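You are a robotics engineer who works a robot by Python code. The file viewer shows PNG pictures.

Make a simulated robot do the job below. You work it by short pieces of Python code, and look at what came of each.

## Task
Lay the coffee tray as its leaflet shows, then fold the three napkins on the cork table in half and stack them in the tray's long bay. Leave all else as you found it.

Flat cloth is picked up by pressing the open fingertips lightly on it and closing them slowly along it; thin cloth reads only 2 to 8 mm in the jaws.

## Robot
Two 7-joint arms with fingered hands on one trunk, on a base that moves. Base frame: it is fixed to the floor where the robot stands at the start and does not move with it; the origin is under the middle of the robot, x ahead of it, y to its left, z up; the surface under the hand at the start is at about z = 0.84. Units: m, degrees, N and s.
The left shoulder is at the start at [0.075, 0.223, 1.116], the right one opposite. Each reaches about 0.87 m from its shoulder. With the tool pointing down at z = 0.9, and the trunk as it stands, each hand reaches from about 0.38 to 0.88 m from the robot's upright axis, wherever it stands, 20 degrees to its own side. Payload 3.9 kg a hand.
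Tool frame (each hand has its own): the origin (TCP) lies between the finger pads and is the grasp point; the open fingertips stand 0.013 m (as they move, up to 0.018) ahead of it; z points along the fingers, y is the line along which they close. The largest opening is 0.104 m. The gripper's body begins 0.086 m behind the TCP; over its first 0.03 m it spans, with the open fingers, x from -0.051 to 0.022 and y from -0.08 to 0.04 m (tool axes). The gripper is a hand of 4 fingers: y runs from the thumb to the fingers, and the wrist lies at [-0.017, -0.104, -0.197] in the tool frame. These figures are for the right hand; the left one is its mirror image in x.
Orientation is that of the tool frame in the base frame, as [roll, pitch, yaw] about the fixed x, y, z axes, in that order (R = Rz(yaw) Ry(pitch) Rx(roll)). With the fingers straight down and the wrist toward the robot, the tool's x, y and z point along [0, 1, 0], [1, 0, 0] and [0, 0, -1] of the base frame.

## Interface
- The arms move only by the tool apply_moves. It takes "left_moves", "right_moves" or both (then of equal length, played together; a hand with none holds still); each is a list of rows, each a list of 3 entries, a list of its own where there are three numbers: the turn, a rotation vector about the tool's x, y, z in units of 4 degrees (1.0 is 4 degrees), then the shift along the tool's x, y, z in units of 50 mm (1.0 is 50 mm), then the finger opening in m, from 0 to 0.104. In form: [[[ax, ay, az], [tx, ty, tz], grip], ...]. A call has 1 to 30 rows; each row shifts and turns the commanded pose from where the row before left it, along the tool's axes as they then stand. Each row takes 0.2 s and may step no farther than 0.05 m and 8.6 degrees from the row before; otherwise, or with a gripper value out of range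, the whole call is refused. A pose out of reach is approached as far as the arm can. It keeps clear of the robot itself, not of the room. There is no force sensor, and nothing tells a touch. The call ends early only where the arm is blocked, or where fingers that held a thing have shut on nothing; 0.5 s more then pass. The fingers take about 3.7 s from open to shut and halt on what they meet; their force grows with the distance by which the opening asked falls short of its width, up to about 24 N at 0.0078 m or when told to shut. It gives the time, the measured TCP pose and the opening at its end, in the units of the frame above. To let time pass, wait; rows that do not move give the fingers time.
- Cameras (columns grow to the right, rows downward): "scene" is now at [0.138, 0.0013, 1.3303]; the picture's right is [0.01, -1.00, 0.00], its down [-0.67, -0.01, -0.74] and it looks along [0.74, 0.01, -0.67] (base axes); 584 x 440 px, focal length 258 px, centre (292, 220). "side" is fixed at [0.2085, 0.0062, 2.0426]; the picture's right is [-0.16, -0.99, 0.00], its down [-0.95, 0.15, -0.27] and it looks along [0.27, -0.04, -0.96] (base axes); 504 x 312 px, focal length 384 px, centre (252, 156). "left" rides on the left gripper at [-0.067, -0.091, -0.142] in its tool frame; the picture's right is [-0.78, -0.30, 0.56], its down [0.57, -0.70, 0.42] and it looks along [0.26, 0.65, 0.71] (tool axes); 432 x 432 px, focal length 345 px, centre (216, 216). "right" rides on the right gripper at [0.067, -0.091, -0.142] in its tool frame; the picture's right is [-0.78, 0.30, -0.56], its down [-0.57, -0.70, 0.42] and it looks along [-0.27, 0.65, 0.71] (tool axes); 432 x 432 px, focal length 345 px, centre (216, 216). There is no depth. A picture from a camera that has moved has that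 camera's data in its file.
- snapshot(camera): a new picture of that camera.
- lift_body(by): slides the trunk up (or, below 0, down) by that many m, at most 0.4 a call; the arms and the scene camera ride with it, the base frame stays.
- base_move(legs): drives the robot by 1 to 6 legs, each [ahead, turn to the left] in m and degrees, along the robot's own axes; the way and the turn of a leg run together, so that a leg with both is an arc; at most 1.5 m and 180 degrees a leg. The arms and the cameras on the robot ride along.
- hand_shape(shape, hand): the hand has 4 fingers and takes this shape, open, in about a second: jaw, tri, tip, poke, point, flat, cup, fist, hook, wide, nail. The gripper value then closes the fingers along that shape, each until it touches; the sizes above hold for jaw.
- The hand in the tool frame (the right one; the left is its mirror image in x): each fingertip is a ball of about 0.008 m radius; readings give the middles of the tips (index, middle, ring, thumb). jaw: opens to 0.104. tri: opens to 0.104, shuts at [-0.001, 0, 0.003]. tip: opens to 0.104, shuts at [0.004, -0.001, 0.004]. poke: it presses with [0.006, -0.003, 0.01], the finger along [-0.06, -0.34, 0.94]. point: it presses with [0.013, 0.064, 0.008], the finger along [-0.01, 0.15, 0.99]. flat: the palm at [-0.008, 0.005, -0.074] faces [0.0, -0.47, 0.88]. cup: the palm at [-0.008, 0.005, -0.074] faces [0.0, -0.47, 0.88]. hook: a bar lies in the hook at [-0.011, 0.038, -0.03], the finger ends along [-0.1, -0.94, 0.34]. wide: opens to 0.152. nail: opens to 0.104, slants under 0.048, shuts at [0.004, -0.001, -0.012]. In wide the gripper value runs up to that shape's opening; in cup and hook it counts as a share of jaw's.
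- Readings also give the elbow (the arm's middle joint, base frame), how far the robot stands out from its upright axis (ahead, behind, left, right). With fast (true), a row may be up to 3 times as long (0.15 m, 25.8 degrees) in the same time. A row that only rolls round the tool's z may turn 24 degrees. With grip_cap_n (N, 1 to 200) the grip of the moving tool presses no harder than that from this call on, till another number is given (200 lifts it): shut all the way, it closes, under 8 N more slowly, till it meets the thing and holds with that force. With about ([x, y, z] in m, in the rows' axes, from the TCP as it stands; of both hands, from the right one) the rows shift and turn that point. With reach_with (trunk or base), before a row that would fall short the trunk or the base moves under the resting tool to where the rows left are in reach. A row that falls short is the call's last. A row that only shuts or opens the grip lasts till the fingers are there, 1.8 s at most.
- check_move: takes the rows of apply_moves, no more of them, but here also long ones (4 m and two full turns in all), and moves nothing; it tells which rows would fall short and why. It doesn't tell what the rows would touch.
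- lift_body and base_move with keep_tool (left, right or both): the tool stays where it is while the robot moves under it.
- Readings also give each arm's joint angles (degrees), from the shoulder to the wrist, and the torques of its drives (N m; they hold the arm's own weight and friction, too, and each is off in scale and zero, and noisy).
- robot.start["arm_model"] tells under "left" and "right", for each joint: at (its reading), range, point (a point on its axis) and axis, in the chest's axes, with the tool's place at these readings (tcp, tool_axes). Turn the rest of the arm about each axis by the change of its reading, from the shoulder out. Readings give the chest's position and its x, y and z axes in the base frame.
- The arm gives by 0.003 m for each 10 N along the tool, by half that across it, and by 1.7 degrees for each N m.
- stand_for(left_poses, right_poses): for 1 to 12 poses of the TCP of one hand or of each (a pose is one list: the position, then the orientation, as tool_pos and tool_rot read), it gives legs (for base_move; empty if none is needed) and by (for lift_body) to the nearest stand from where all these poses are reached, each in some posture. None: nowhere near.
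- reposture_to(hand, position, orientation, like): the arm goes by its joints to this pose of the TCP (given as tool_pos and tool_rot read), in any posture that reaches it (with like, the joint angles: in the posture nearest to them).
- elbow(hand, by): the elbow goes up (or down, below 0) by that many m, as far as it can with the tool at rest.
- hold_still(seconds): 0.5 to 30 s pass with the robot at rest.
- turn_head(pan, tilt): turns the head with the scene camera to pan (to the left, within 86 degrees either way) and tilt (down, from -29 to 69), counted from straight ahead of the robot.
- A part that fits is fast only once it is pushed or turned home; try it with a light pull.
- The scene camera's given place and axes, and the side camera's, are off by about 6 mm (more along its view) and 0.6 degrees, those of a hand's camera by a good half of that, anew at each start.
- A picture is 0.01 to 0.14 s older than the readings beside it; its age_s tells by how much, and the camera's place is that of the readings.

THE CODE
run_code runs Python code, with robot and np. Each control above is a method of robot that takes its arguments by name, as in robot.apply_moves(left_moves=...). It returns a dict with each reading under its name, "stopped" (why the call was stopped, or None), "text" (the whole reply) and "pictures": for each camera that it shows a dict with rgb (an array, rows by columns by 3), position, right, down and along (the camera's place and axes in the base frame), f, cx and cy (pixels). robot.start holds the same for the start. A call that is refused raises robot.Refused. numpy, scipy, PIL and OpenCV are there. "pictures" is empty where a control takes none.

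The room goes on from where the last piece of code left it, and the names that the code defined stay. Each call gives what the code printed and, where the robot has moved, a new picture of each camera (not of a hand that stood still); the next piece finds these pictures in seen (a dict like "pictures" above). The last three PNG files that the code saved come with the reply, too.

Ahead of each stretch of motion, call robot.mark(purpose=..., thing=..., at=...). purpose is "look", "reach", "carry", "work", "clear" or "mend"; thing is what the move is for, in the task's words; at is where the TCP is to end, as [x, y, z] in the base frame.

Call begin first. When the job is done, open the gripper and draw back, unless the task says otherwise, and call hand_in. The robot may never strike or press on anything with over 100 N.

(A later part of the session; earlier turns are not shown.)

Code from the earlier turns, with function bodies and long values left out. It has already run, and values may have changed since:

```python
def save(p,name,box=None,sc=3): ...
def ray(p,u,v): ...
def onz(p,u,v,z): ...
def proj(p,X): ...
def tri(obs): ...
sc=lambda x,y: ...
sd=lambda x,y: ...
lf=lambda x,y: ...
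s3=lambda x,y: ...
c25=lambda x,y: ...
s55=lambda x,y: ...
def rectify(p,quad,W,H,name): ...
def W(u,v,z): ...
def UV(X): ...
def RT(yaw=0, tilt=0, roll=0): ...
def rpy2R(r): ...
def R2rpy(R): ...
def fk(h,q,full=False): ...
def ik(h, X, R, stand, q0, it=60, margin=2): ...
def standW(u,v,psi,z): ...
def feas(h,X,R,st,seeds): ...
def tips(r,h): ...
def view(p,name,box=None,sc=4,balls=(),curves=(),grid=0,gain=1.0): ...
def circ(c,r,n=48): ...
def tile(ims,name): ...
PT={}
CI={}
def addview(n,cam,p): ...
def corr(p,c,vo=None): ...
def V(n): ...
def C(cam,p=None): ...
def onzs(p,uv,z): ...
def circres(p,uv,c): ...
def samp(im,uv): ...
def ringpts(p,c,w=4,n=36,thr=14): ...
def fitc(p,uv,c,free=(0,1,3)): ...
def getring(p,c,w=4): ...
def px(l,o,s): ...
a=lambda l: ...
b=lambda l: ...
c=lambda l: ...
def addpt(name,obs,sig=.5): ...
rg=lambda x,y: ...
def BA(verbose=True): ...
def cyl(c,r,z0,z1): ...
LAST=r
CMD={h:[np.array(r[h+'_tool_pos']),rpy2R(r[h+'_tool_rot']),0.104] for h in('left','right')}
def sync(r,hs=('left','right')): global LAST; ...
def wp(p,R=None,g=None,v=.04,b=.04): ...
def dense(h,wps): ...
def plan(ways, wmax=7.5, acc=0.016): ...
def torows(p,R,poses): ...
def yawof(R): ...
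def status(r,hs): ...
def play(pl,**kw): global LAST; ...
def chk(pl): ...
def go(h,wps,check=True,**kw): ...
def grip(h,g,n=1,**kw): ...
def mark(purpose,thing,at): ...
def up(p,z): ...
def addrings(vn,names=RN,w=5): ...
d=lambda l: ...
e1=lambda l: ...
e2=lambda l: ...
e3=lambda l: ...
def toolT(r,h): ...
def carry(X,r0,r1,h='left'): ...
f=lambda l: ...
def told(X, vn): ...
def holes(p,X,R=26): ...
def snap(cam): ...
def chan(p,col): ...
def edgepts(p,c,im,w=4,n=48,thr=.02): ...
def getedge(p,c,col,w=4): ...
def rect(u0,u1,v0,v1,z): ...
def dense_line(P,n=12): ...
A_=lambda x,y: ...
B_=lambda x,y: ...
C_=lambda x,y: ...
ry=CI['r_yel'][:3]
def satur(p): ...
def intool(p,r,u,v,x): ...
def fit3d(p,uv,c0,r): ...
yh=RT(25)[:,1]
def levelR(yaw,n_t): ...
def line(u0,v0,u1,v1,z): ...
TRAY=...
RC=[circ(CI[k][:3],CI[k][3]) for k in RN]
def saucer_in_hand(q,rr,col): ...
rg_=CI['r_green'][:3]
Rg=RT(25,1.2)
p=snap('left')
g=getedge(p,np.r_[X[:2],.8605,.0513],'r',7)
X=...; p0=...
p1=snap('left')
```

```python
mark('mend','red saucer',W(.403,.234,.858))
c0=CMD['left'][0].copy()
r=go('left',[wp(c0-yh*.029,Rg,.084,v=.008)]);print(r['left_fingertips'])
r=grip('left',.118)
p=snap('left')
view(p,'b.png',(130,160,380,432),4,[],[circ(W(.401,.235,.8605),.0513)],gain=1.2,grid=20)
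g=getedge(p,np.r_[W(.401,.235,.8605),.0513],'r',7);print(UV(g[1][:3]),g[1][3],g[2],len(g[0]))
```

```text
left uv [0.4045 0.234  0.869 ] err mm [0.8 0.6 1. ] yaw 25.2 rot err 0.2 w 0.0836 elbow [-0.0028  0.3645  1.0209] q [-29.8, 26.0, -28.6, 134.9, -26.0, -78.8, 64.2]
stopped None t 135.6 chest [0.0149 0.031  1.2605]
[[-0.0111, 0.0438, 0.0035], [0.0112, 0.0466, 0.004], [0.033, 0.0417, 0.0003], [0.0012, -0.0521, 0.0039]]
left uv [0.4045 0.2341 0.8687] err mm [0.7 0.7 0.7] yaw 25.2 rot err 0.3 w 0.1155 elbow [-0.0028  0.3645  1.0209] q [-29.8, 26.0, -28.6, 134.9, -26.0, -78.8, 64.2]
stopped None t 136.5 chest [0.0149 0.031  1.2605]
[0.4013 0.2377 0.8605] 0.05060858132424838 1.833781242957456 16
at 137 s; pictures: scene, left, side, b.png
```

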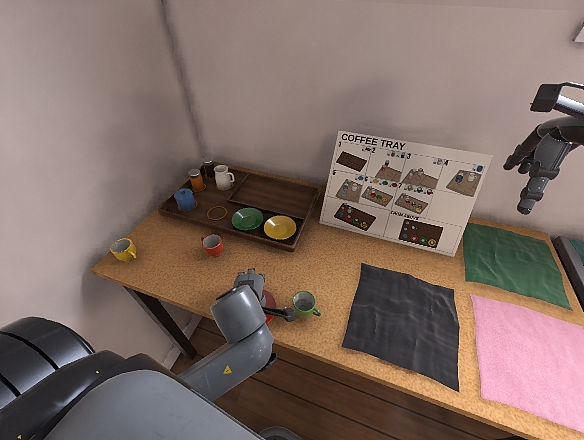

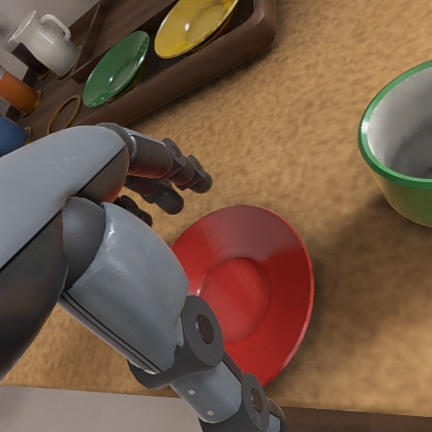

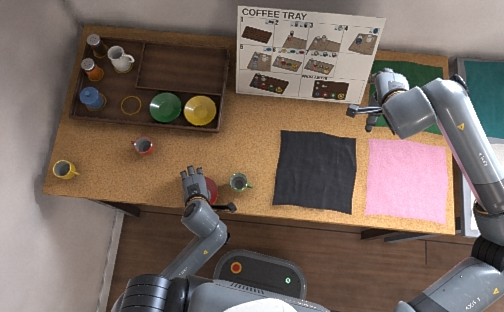

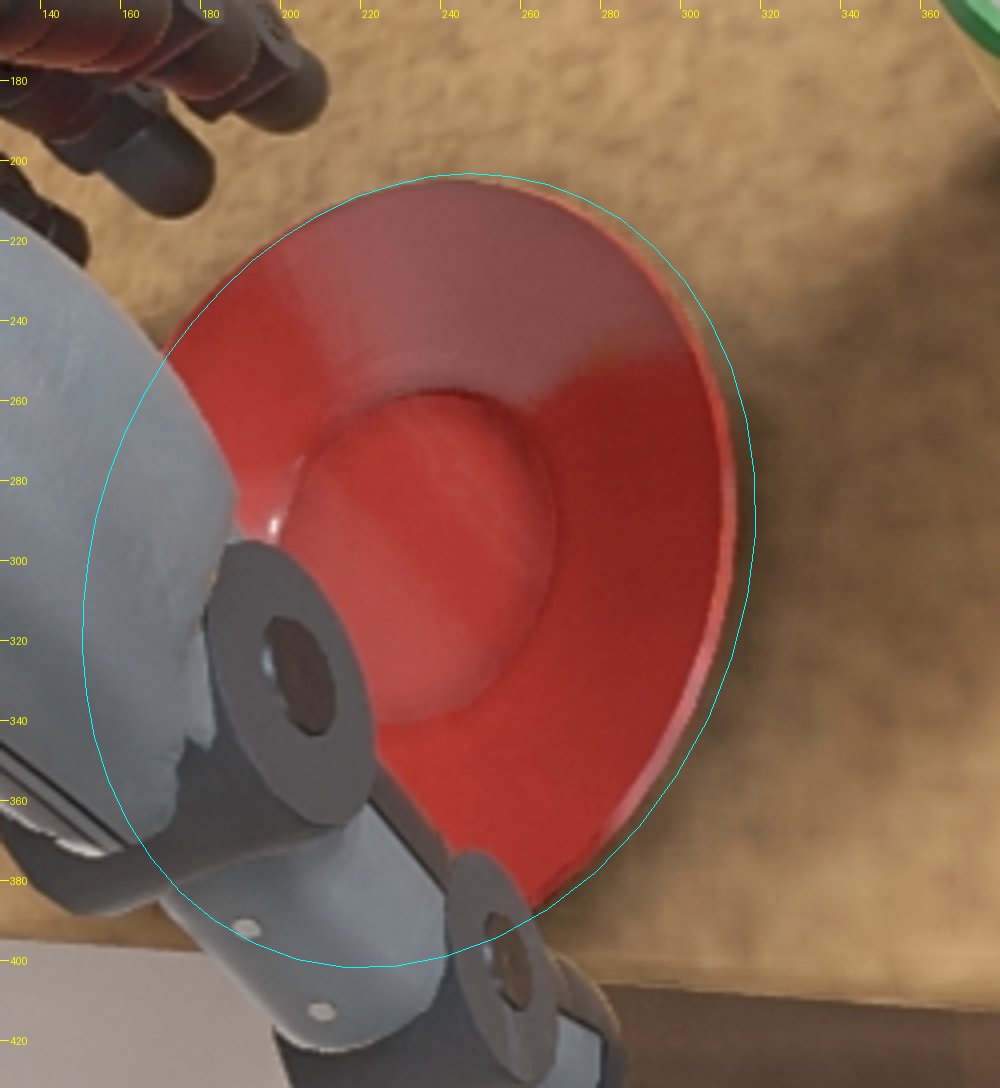

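```python
sync(LAST,['left'])
Rg=RT(19,4.3);X=W(.4012,.2375,0)-Rg[:,0]*.002+RT(19)[:,1]*.0008
r=go('left',[wp(up(X,.866),Rg,.118,v=.005,b=.002),wp(up(X,.8577),Rg,.116,v=.005)]);print(r['left_fingertips'],r['left_joint torques'])
r=grip('left',0.084,1,grip_cap_n=5);G0=r;print(r['left_fingertips'],r['left_joint torques'])
p0=snap('left');res=saucer_in_hand(p0,G0,'r')
if r['left_width']<.108:
    mark('carry','red saucer',up(CI['r_red'],.872))
    try:
        r=go('left',[wp(up(X,.868),Rg,v=.003)]);print(r['left_fingertips'],r['left_joint torques'])
    except RuntimeError: pass
p1=snap('left')
tile([view(q,None,(130,160,340,432),3.6,gain=1.2) for q in (p0,p1)],'a.png')
res=saucer_in_hand(p1,LAST,'r')
```

```text
left uv [0.4026 0.235  0.8574] err mm [-0.  -0.8 -0.3] yaw 18.8 rot err 0.4 w 0.1178 elbow [-0.0165  0.3815  1.037 ] q [-33.4, 29.8, -28.5, 134.1, -27.0, -69.1, 63.8]
stopped None t 138.0 chest [0.0149 0.031  1.2605]
[[-0.013, 0.0654, -0.0014], [0.0106, 0.0659, -0.0006], [0.035, 0.0663, -0.0033], [0.0005, -0.0662, -0.0023]] [-0.18, 0.83, 3.29, 7.32, -1.43, 0.36, 0.04]
left uv [0.4021 0.2351 0.858 ] err mm [-0.5 -0.8  0.3] yaw 18.8 rot err 0.5 w 0.1004 elbow [-0.0165  0.3815  1.037 ] q [-33.4, 29.8, -28.5, 134.3, -26.9, -69.3, 63.7]
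stopped None t 139.1 chest [0.0146 0.0309 1.2605]
[[-0.0114, 0.0582, 0.003], [0.011, 0.0584, 0.004], [0.0348, 0.0536, 0.0002], [-0.0003, -0.059, 0.0022]] [-0.02, 1.32, 3.64, 6.69, -1.35, 0.16, -0.11]
28 [0.4043 0.2396 0.8578] [-0.0358 -0.0242  0.9991] tilt 2.4796423064809328 0.7164828334703564 tool [0.0036 0.0036 0.0004] [-0.0166  0.0281 -0.9995]
left uv [0.4022 0.2352 0.8675] err mm [-0.4 -0.6 -0.5] yaw 18.8 rot err 0.4 w 0.0945 elbow [-0.0159  0.3826  1.0371] q [-33.4, 29.9, -28.3, 135.9, -26.5, -70.7, 62.8]
stopped None t 140.3 chest [0.015  0.0311 1.2605]
[[-0.0117, 0.0574, 0.0035], [0.0104, 0.0564, 0.0038], [0.033, 0.0501, -0.0003], [-0.0003, -0.059, 0.0022]] [0.85, 1.24, 3.41, 7.41, -1.4, 0.21, 0.01]
29 [0.4036 0.24   0.8686] [ 0.0233 -0.0618  0.9978] tilt 3.7882024553432143 1.4426569300213463 tool [ 0.004   0.0029 -0.0009] [-0.0695  0.0718 -0.995 ]
at 140 s; pictures: scene, left, side, a.png
```

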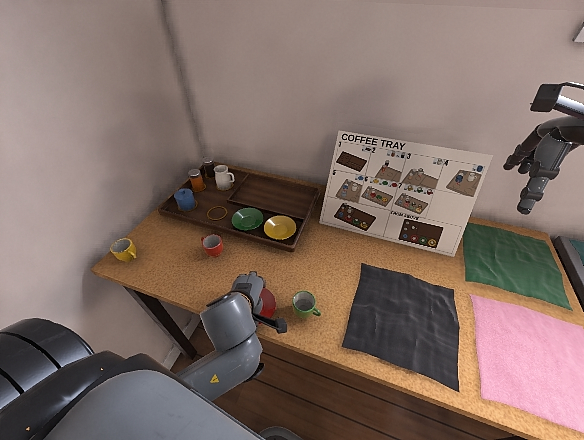

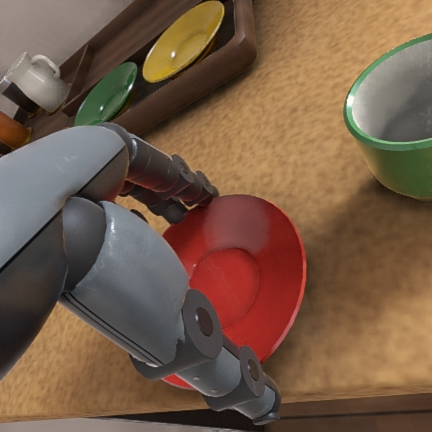

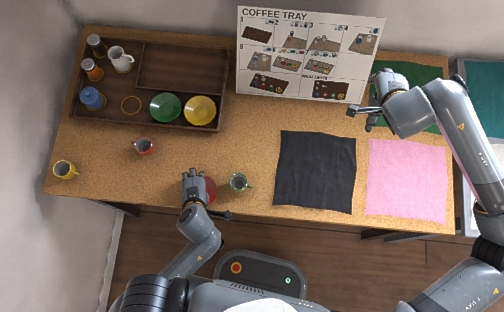

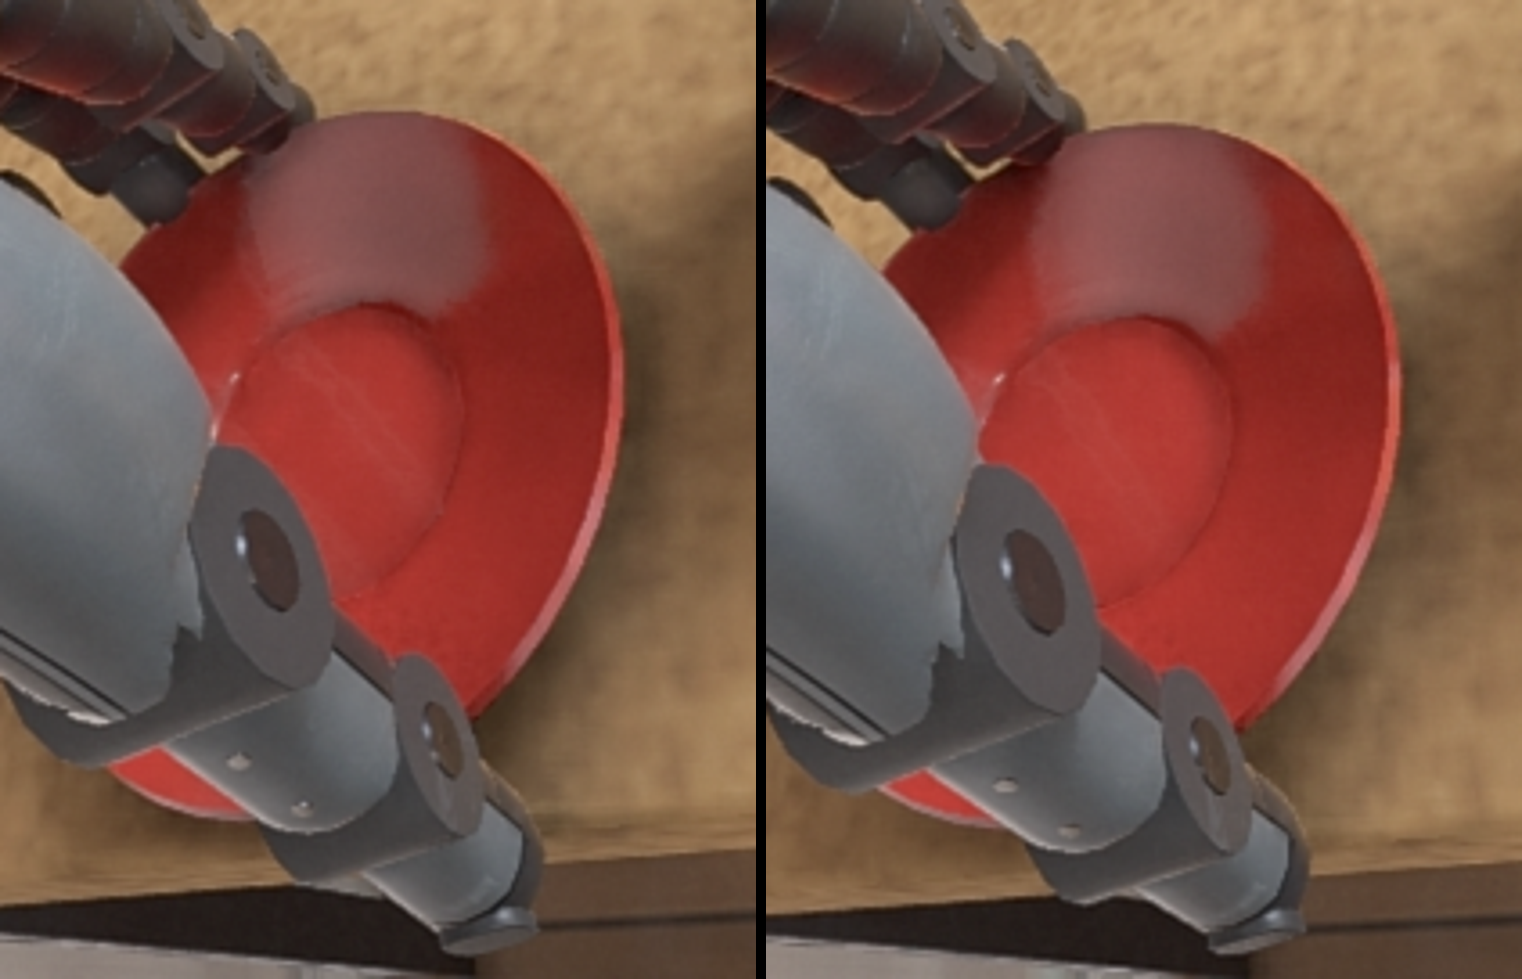

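```python
ub=px(np.array([(885,270),(965,190),(1090,135),(1165,124),(1250,143),(1320,195),(1375,290),(1401,400),(1388,515),(1350,615),(1290,695),(1250,730),(1000,827),(940,820),(885,790)])-[766,0],(130,160),3.6)
tc,Rt=toolT(LAST,'left');o=[x for x in fit3d(p1,ub,tc,.0513) if x[1][2]>.9][0]
c_r=Rt.T@(o[0]-tc);n_r=Rt.T@o[1];print(c_r,n_r,o[2])
rr_=CI['r_red'][:3];Rp=levelR(48,n_r);tg=rr_+W(.0007,0,0)-Rp@c_r
r=go('left',[wp(W(.50,.26,.89),levelR(22,n_r),v=.02,b=.03),wp(W(.61,.33,.912),levelR(34,n_r),v=.022,b=.04),wp(W(.66,.42,.912),levelR(44,n_r),v=.022,b=.03),wp(up(tg,.91),Rp,v=.02,b=.012),wp(up(tg,.893),Rp,v=.007)]);print(r['left_fingertips'])
p=snap('left');tc,Rt=toolT(LAST,'left')
view(p,'a.png',None,3.2,[],TRAY+RC+[circ(tc+Rt@c_r,.0513),circ(up(rg_+W(-.0005,-.0027,0),.8725),.0513)],gain=1.5)
for k in('r_jug','r_orange','r_dark'):
    g=getring(p,CI[k],6)
    if g: print(k,UV(fitc(p,g[0],CI[k],(0,1))[0][:3]-CI[k][:3]),len(g[0]))
```

```text
[ 0.004   0.0018 -0.0006] [-0.0643  0.0359 -0.9973] 0.7996952214742675
left uv [0.6718 0.5051 0.8926] err mm [ 1.1 -0.9 -0.4] yaw 47.6 rot err 0.6 w 0.0947 elbow [0.2319 0.3958 1.0431] q [13.6, 36.2, 2.0, 80.0, 6.0, -69.6, 56.7]
stopped None t 145.6 chest [0.0152 0.0312 1.261 ]
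[[-0.0128, 0.0562, 0.0045], [0.0104, 0.0564, 0.0038], [0.033, 0.0501, -0.0003], [-0.0003, -0.059, 0.0022]]
r_jug [-0.0001 -0.0004  0.    ] 18
at 146 s; pictures: scene, left, side, a.png
```

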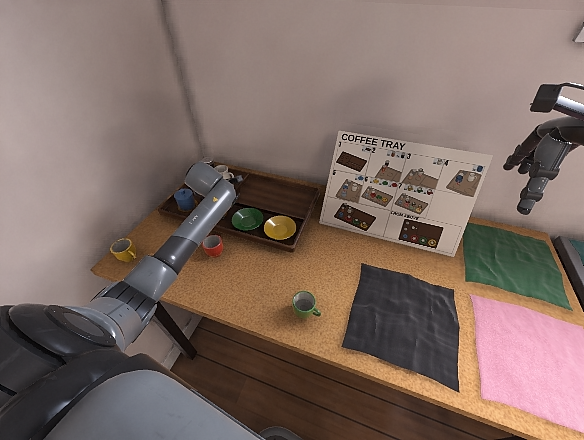

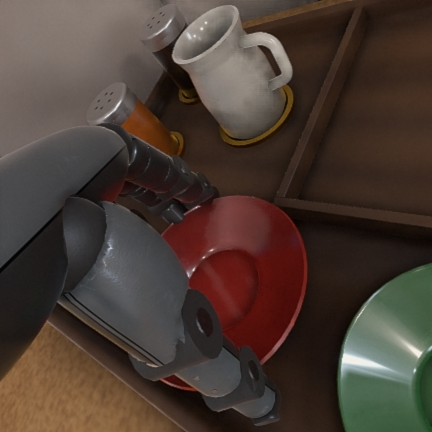

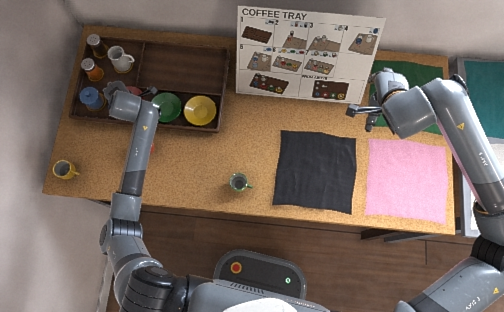

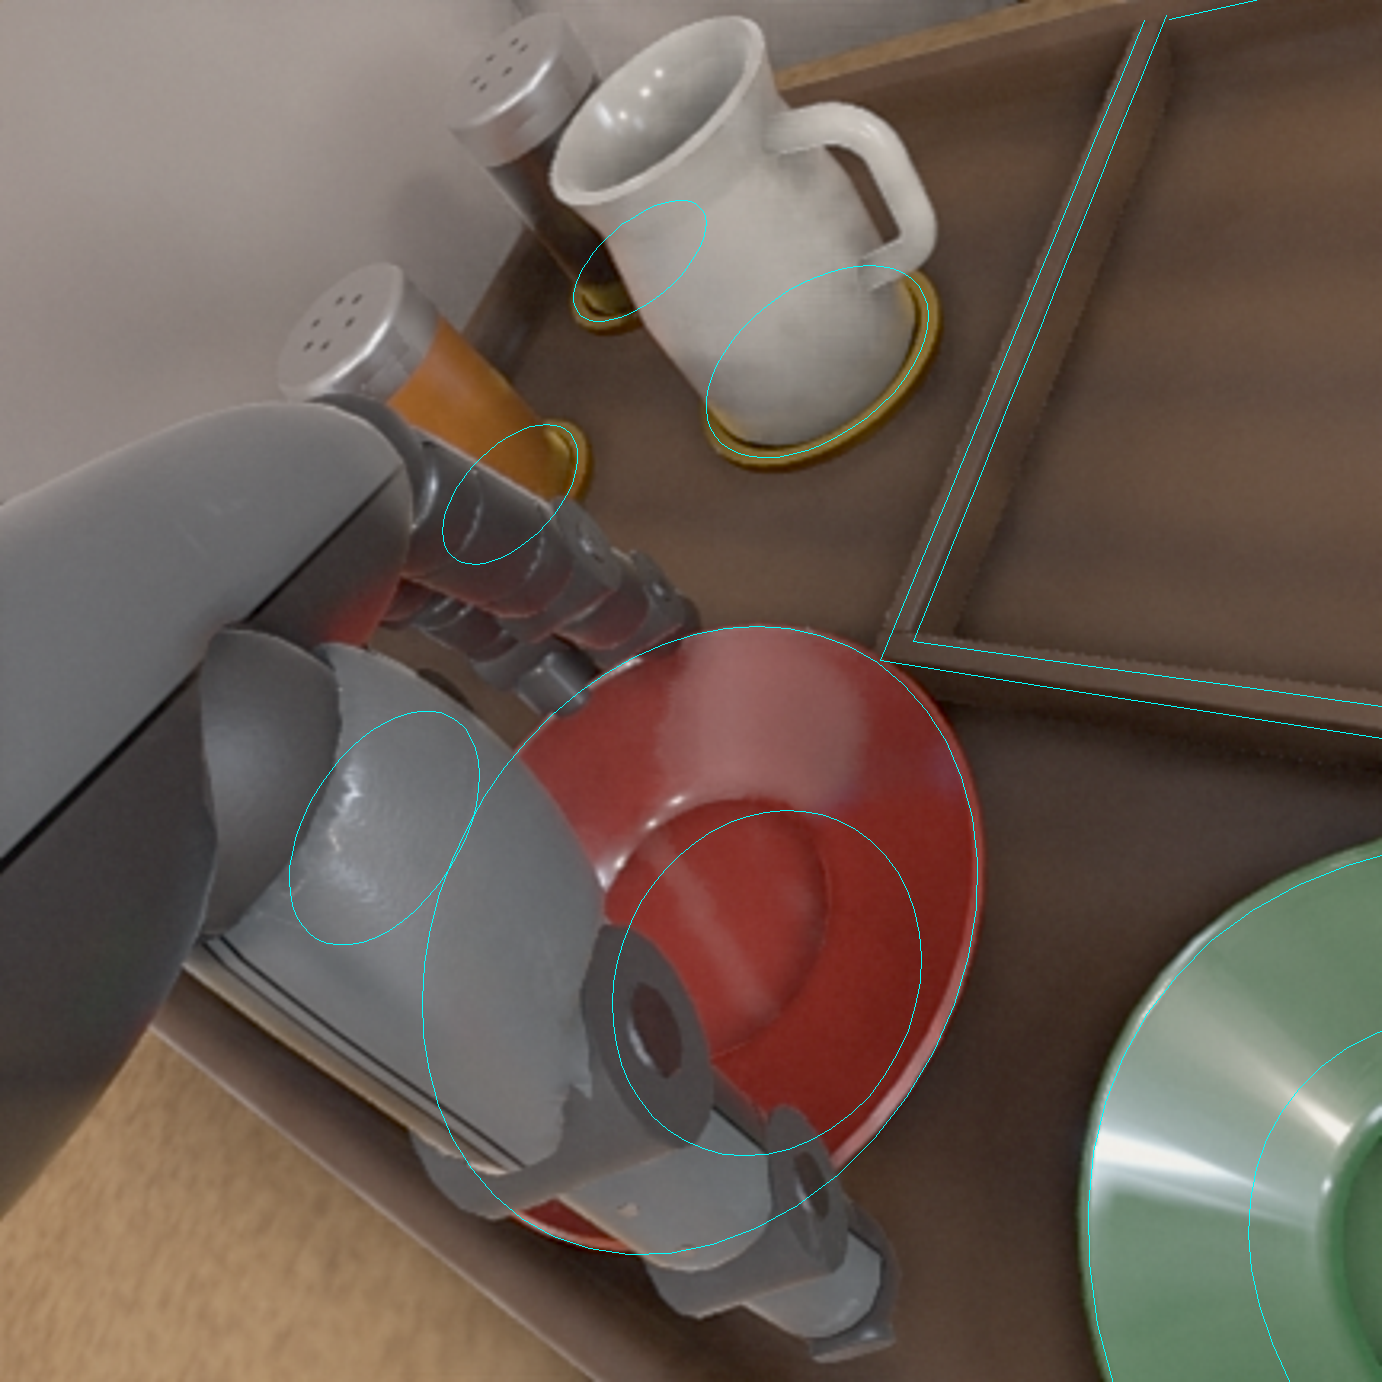

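```python
tg2=tg+W(-.0006,.0027,0)
r=go('left',[wp(up(tg2,.882),Rp,v=.007,b=.002),wp(up(tg2,.8712),Rp,v=.004)]);print(r['left_fingertips'])
p=snap('left')
view(p,'b.png',(120,150,432,432),3,[],[circ(up(rr_+W(.0015,.001,0),.8725),.0513)]+TRAY,gain=1.4)
here=CMD['left'][0].copy()
mark('clear','red saucer',up(here,.92))
r=grip('left',.109);print(r['left_fingertips'])
# the cups' handles, from the pictures so far
ims=[]
for vn,k,R_,s_ in[('side3','yc',20,10),('left5','yc',70,3),('side3','rc',20,10),('side3','grcup_top',20,10)]:
    X_=CI[k][:3] if k in CI else PT[k];u,v=proj(V(vn),X_)
    ims.append(view(V(vn),None,(u-R_,v-R_,u+R_,v+R_),s_,curves=[circ(X_,.027),np.linspace(X_+[0,0,-.02],X_+W(0,-.048 if k!='rc' else .048,-.02),5)],gain=1.3))
tile(ims,'a.png')
```

```text
left uv [0.6704 0.508  0.8725] err mm [ 0.4 -0.8  1.3] yaw 47.7 rot err 0.5 w 0.1012 elbow [0.229  0.3961 1.0408] q [13.0, 36.1, 0.7, 77.4, 5.6, -66.2, 58.1]
stopped None t 147.1 chest [0.0146 0.031  1.2609]
[[-0.0128, 0.0562, 0.0045], [0.0104, 0.0564, 0.0038], [0.033, 0.0501, -0.0003], [-0.0002, -0.0592, 0.002]]
left uv [0.6703 0.5078 0.8707] err mm [ 0.2 -0.9 -0.5] yaw 47.7 rot err 0.5 w 0.1079 elbow [0.229  0.3953 1.041 ] q [13.1, 36.1, 0.6, 77.3, 5.7, -66.3, 58.0]
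stopped None t 148.9 chest [0.0151 0.0311 1.2609]
[[-0.0131, 0.0621, 0.0005], [0.0113, 0.0618, 0.0033], [0.0347, 0.0626, -0.0011], [0.0004, -0.065, 0.0]]
at 149 s; pictures: scene, left, side, b.png, a.png
```

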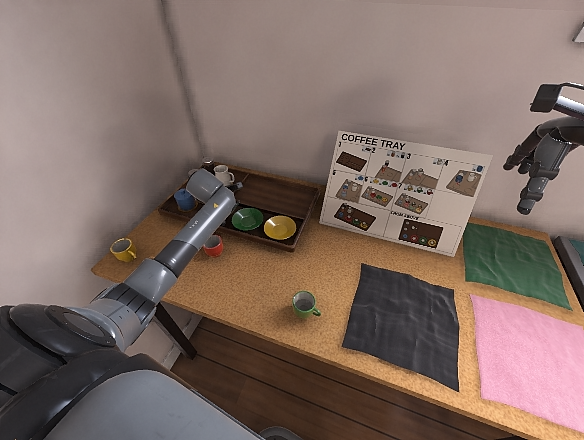

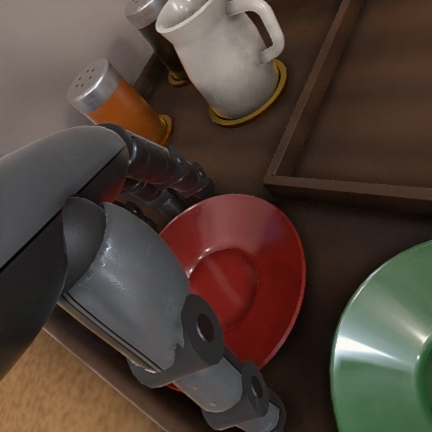

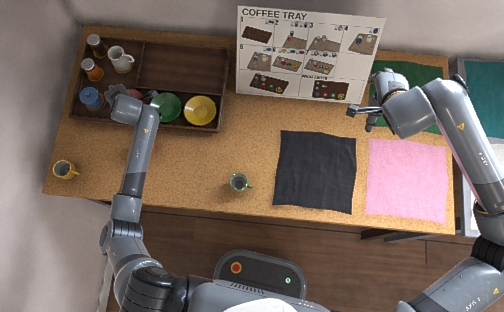

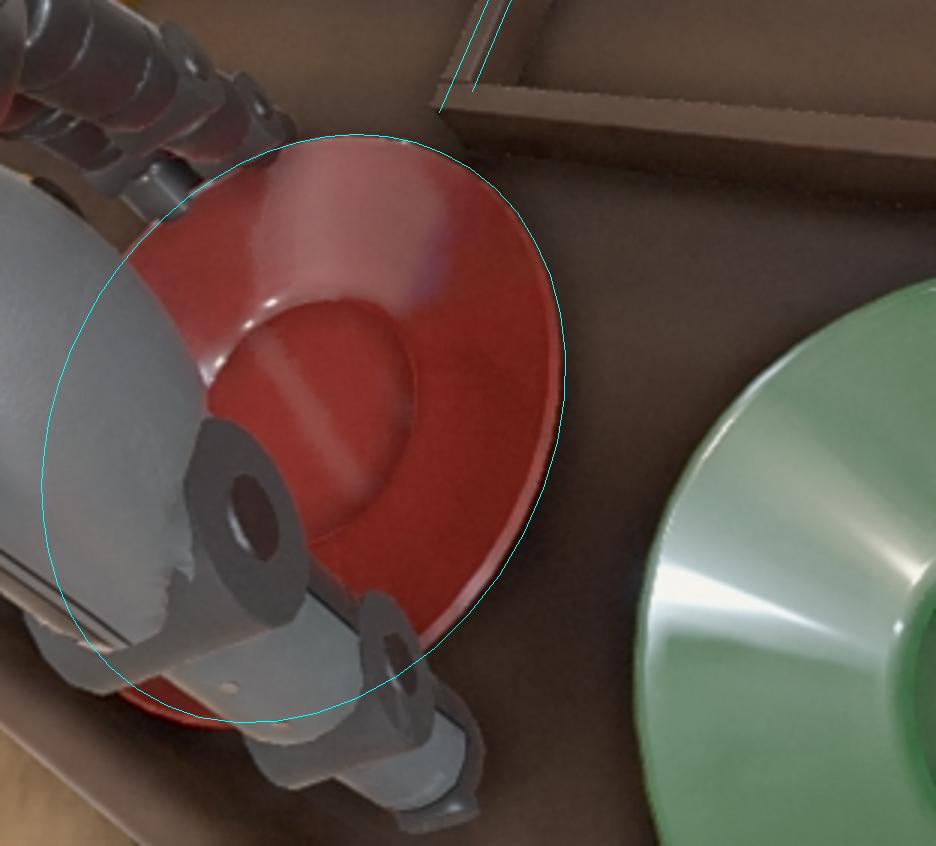

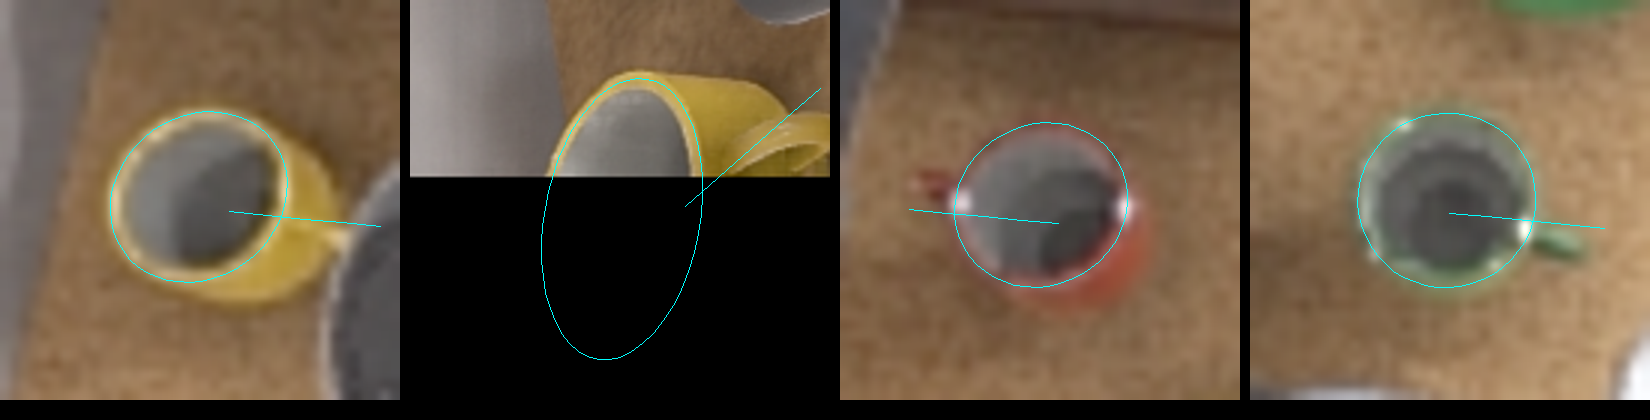

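```python
yc=CI['yc'][:3].copy();print(UV(yc))
mark('reach','yellow cup',up(yc,.887))
r=go('left',[wp(up(here,.945),Rp,.109,v=.016,b=.02),wp(up(yc,.95),RT(10),.104,v=.04)])
r=robot.hand_shape(shape='tri',hand='left');CMD['left'][2]=.104;LAST=r;sync(r,['left']);print(r['left_width'],r['left_fingertips'])
r=go('left',[wp(up(yc,.925),RT(10),.076,v=.005)])
p=snap('left')
view(p,'a.png',(160,190,400,432),5,[(t_,.008) for t_ in tips(LAST,'left')],[circ(yc,.0262),circ(up(yc,.845),.019)],gain=1.3,grid=20)
```

```text
[0.4251 0.6696 0.8964]
left uv [0.426  0.6694 0.9498] err mm [ 0.8 -0.1 -0.2] yaw 9.9 rot err 0.3 w 0.0949 elbow [0.0294 0.4726 1.1   ] q [-30.0, 46.4, 42.7, 100.8, 62.6, -65.1, -10.7]
stopped None t 152.2 chest [0.015  0.0312 1.261 ]
0.1021 [[-0.0124, 0.0544, 0.0036], [0.0108, 0.0591, 0.0028], [0.0295, -0.0068, -0.051], [0.0001, -0.0598, 0.0014]]
left uv [0.4247 0.67   0.9247] err mm [-0.4  0.5 -0.3] yaw 10.0 rot err 0.4 w 0.0846 elbow [0.0319 0.4679 1.0928] q [-29.2, 45.4, 40.4, 98.6, 61.6, -63.0, -12.0]
stopped None t 154.9 chest [0.0151 0.0312 1.261 ]
at 155 s; pictures: scene, left, side, a.png
```

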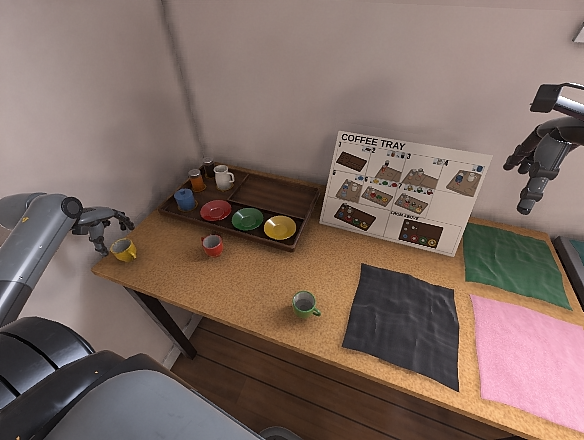

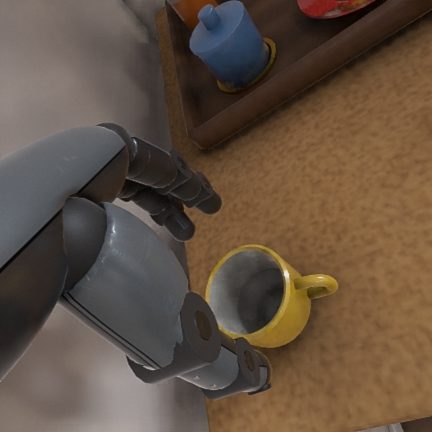

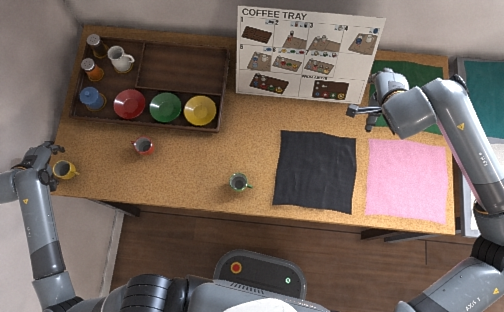

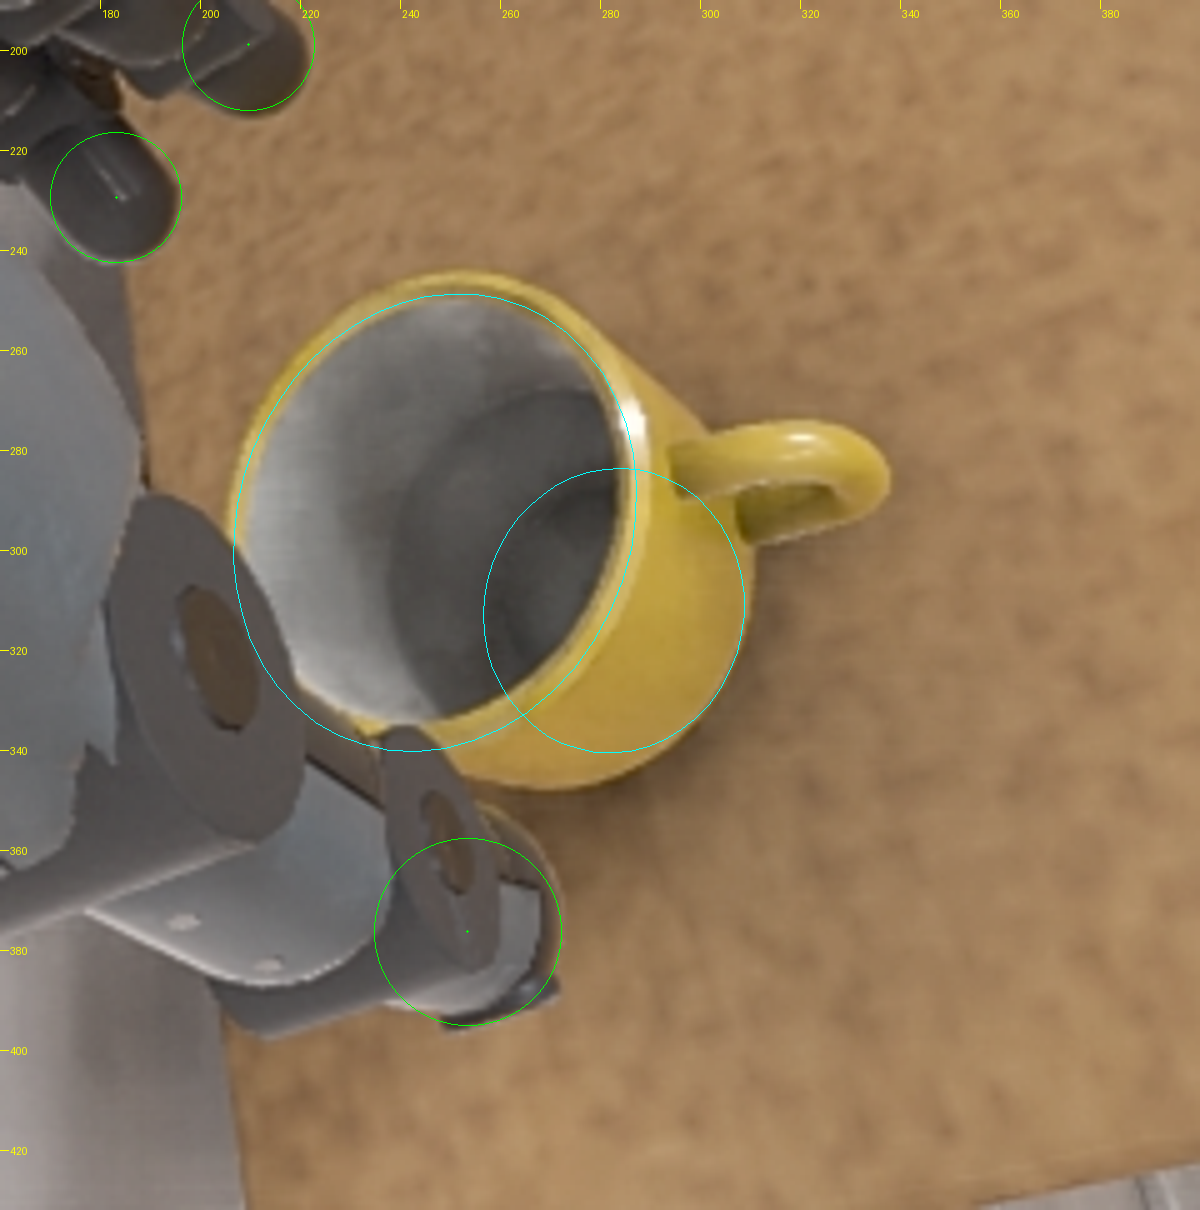

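```python
for cam in('scene','side'):
    q=C(cam)
    for k,col in(('r_red','r'),('r_green','g'),('r_yel','y')):
        gg=getedge(q,np.r_[CI[k][:2],.8725,.0525],col,4);print(cam,k,np.round(1000*UV(gg[1][:3]-CI[k][:3])[:2],1),round(gg[1][3],4),round(gg[2],2))
f5=lambda l:px(l,(160,190),5)
uv=f5([(250,540),(270,440),(330,350),(400,305),(470,293),(545,320),(600,390),(618,480),(600,590),(550,665),(480,712),(420,722),(350,708),(300,675)])
c1,e=fitc(p,uv,np.r_[yc,.0244]);print(UV(c1[:3]),c1[3],e);YC=c1[:3]
def handle_dir(p,uv,c,rad):
    o,dd=ray(p,*uv);ts=np.linspace(.05,1.4,6000);X=o+ts[:,None]*dd;m=(X[:,2]<c[2])&(X[:,2]>c[2]-.05)
    X=X[m];i=np.abs(np.linalg.norm(X[:,:2]-c[:2],axis=1)-rad).argmin();dv=UV(X[i]-c)
    return np.degrees(np.arctan2(dv[1],dv[0])),dv
print(handle_dir(p,f5([682,470])[0],YC,.028),handle_dir(p,f5([865,480])[0],YC,.044),handle_dir(p,f5([750,520])[0],YC,.027))
view(C('scene'),'a.png',(165,150,315,260),9,[],[circ(up(CI[k],.8725),.0513) for k in('r_red','r_green','r_yel')],gain=1.3)
```

```text
scene r_red [0.6 2. ] 0.0574 0.6
scene r_green [-0.2 -0.8] 0.0553 0.78
scene r_yel [-0.2 -0.3] 0.0521 0.27
side r_red [1.8 3.8] 0.0553 0.82
side r_green [-0.5 -2.1] 0.0559 0.45
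side r_yel [ 0.1 -0. ] 0.0565 0.34
[0.4263 0.6688 0.8964] 0.02452254398330337 0.5424137848542119
(np.float64(-100.50580481895412), array([-0.0051, -0.0276, -0.0078])) (np.float64(-101.25623568173361), array([-0.0086, -0.0432, -0.0213])) (np.float64(-99.07148481955657), array([-0.0043, -0.0267, -0.0319]))
at 155 s; pictures: a.png
```

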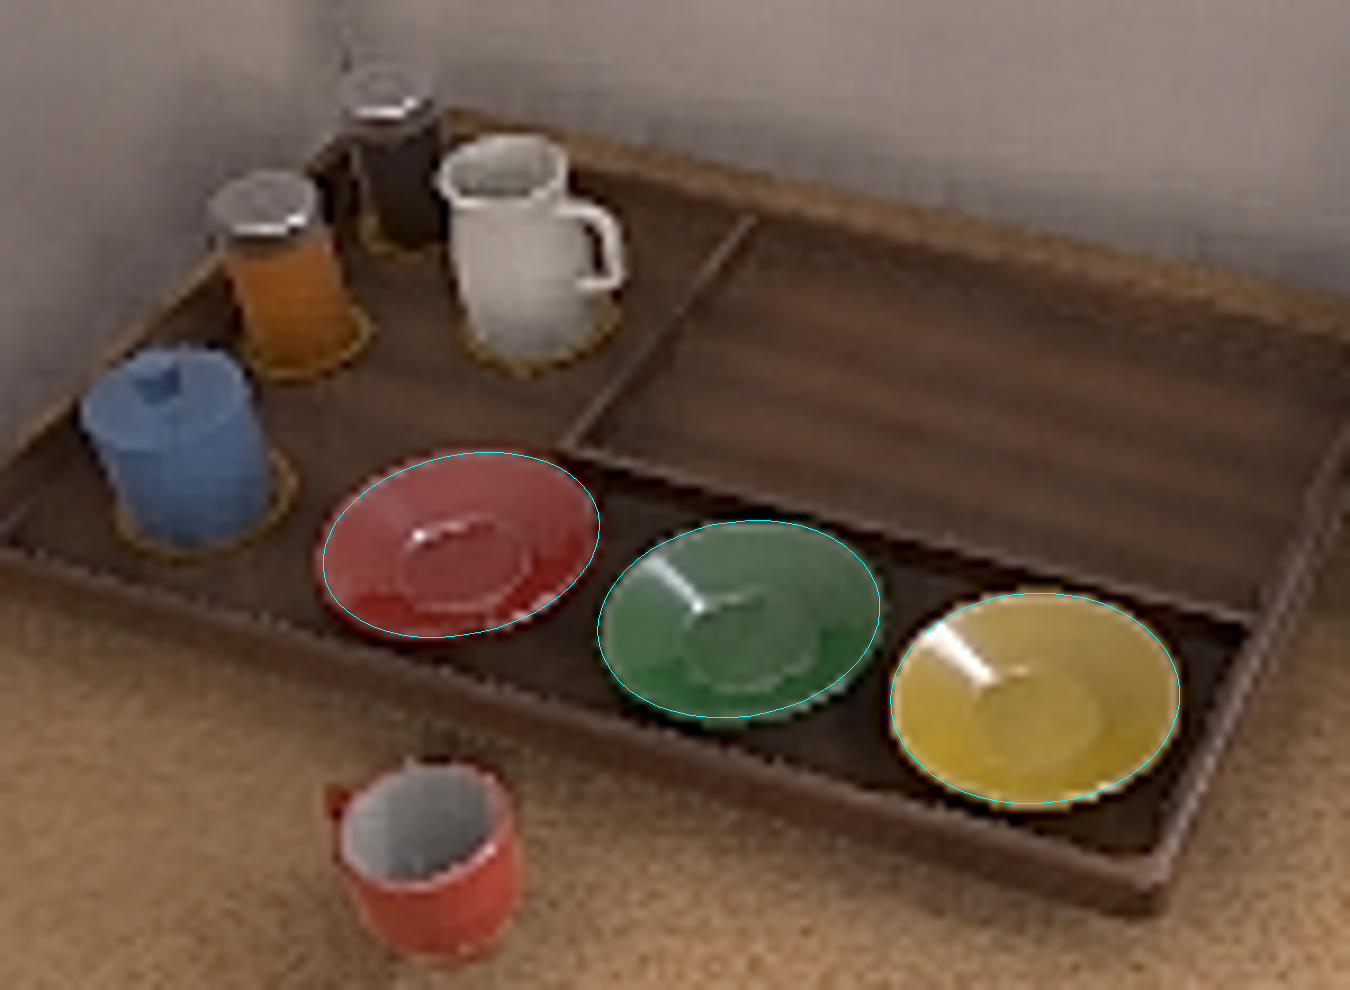

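```python
X=YC+RT(10)[:,1]*.001
r=go('left',[wp(up(X,.886),RT(10),.074,v=.012)]);print(r['left_fingertips'])
r=grip('left',0.0,1,grip_cap_n=9);G0=r;print(r['left_fingertips'])
p0=snap('left');t0=toolT(G0,'left')[0]
mark('carry','yellow cup',up(ry,.903))
tg=ry+W(.002,0,0)
r=go('left',[wp(up(X,.965),RT(10),v=.025,b=.04),wp(up(tg,.965),RT(20.5),b=.035),wp(up(tg,.924),RT(20.5),v=.015)]);print(r['left_fingertips'])
p=snap('left');tc,Rt=toolT(LAST,'left')
tile([view(p0,None,(150,190,370,420),3.5,curves=[circ(up(t0,.8964),.0245)],gain=1.3),view(p,None,(150,190,370,420),3.5,curves=[circ(tc+[0,0,.8964-t0[2]],.0245),circ(up(ry,.8725),.0513),circ(up(ry,.862),.0215)],gain=1.4)],'a.png')
```

```text
left uv [0.4261 0.6692 0.8852] err mm [-1.2  0.1 -0.8] yaw 10.0 rot err 0.3 w 0.0737 elbow [0.0367 0.4608 1.0819] q [-27.5, 43.4, 36.7, 94.9, 59.9, -58.9, -14.4]
stopped None t 156.5 chest [0.0151 0.0312 1.261 ]
[[-0.0101, 0.0449, 0.0041], [0.011, 0.0451, 0.0041], [0.0297, -0.0074, -0.054], [-0.0005, -0.0454, 0.0032]]
left uv [0.4259 0.6691 0.8855] err mm [-1.4  0.1 -0.5] yaw 10.0 rot err 0.3 w 0.0466 elbow [0.0367 0.4608 1.0819] q [-27.5, 43.4, 36.8, 94.9, 59.9, -58.9, -14.3]
stopped None t 158.4 chest [0.015  0.0312 1.261 ]
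[[-0.0097, 0.0326, 0.0042], [0.0106, 0.0313, 0.0037], [0.0299, -0.0073, -0.059], [-0.0006, -0.0328, 0.0028]]
left uv [0.6675 0.276  0.9224] err mm [-1.9 -0.8 -1.6] yaw 20.0 rot err 0.5 w 0.0464 elbow [0.2466 0.3802 1.0401] q [17.2, 35.3, -18.7, 99.3, 10.3, -79.6, 53.3]
stopped None t 162.7 chest [0.015  0.0312 1.261 ]
[[-0.0103, 0.0313, 0.0044], [0.0106, 0.0313, 0.0037], [0.0304, -0.0052, -0.0635], [-0.0006, -0.0328, 0.0028]]
at 163 s; pictures: scene, left, side, a.png
```

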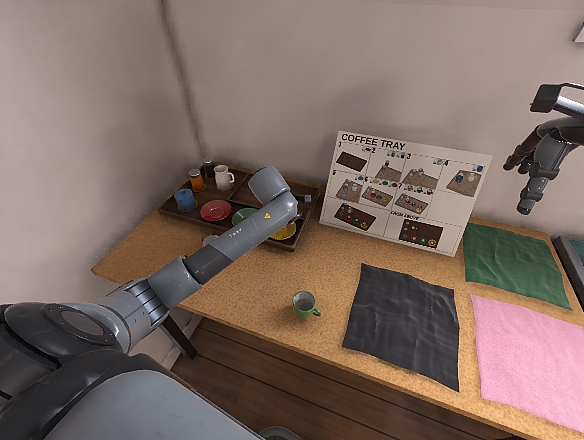

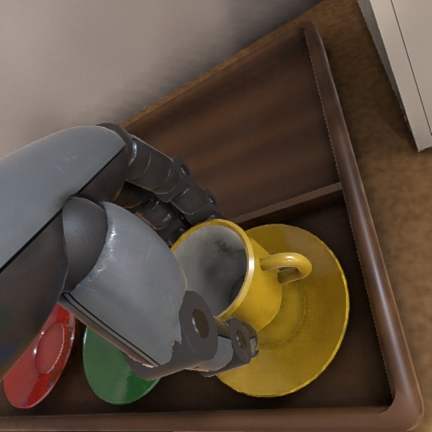

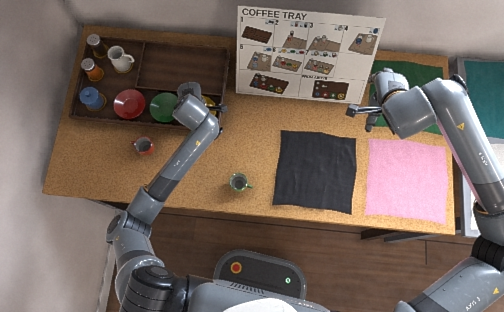

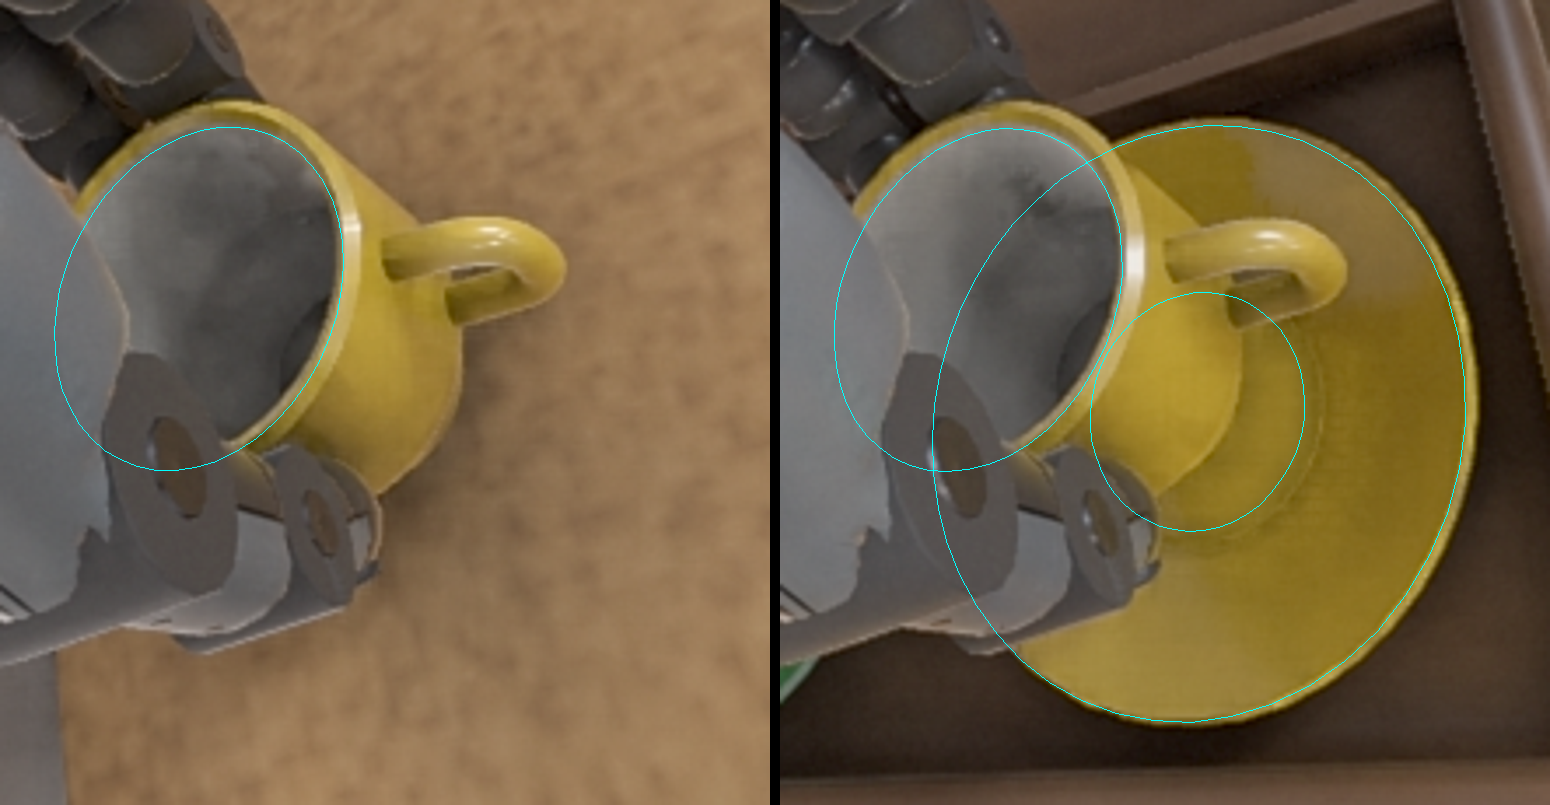

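```python
f35=lambda l:px(np.array(l)-[780,0],(150,190),3.5)
uv=f35([(1110,140),(1170,121),(1230,117),(1300,137),(1380,185),(1440,260),(1474,350),(1477,440),(1450,540),(1390,630),(1310,695),(1230,724),(1160,725),(1080,700),(1020,655)])
c1,e=fitc(p,uv,np.r_[up(ry,.8725),.0513],(0,1,2));print('saucer',UV(c1[:3]),e)
c2,e=fitc(p,uv,np.r_[up(ry,.8735),.0513],(0,1,3));print('saucer',UV(c2[:3]),c2[3],e)
uv=f35([(862,222),(900,172),(950,135),(1005,120),(1065,135),(1105,185),(1122,260),(1110,330),(1075,390),(1030,430),(1005,440)])
c3,e=fitc(p,uv,np.r_[tc[:2],tc[2]+.8964-t0[2],.0245],(0,1));print('cup-tcp',UV(c3[:3]-tc),e,'tcp',UV(tc))
```

```text
saucer [0.6666 0.2742 0.8757] 0.9229378310801922
saucer [0.6673 0.2753 0.8735] 0.051905527692853975 0.922937808618984
cup-tcp [ 0.0015 -0.      0.0109] 0.6181573273562054 tcp [0.6675 0.276  0.9224]
at 163 s; pictures: none, as the robot has not moved
```

```python
sync(LAST,['left'])
tg=W(.6657,.275,0)
r=go('left',[wp(up(tg,.912),RT(20.5),v=.007,b=.002),wp(up(tg,.902),RT(20.5),v=.004)]);print(r['left_fingertips'])
view(snap('left'),'a.png',(150,190,370,420),4,gain=1.4)
```

```text
left uv [0.6657 0.2753 0.9043] err mm [-0.   0.3  2.3] yaw 20.6 rot err 0.2 w 0.0464 elbow [0.2423 0.377  1.0358] q [16.2, 34.5, -19.6, 97.6, 8.8, -77.5, 54.4]
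stopped None t 163.9 chest [0.0147 0.031  1.2611]
[[-0.0103, 0.0313, 0.0044], [0.0106, 0.0313, 0.0037], [0.0304, -0.0052, -0.0635], [-0.0006, -0.0328, 0.0028]]
at 164 s; pictures: scene, left, side, a.png
```

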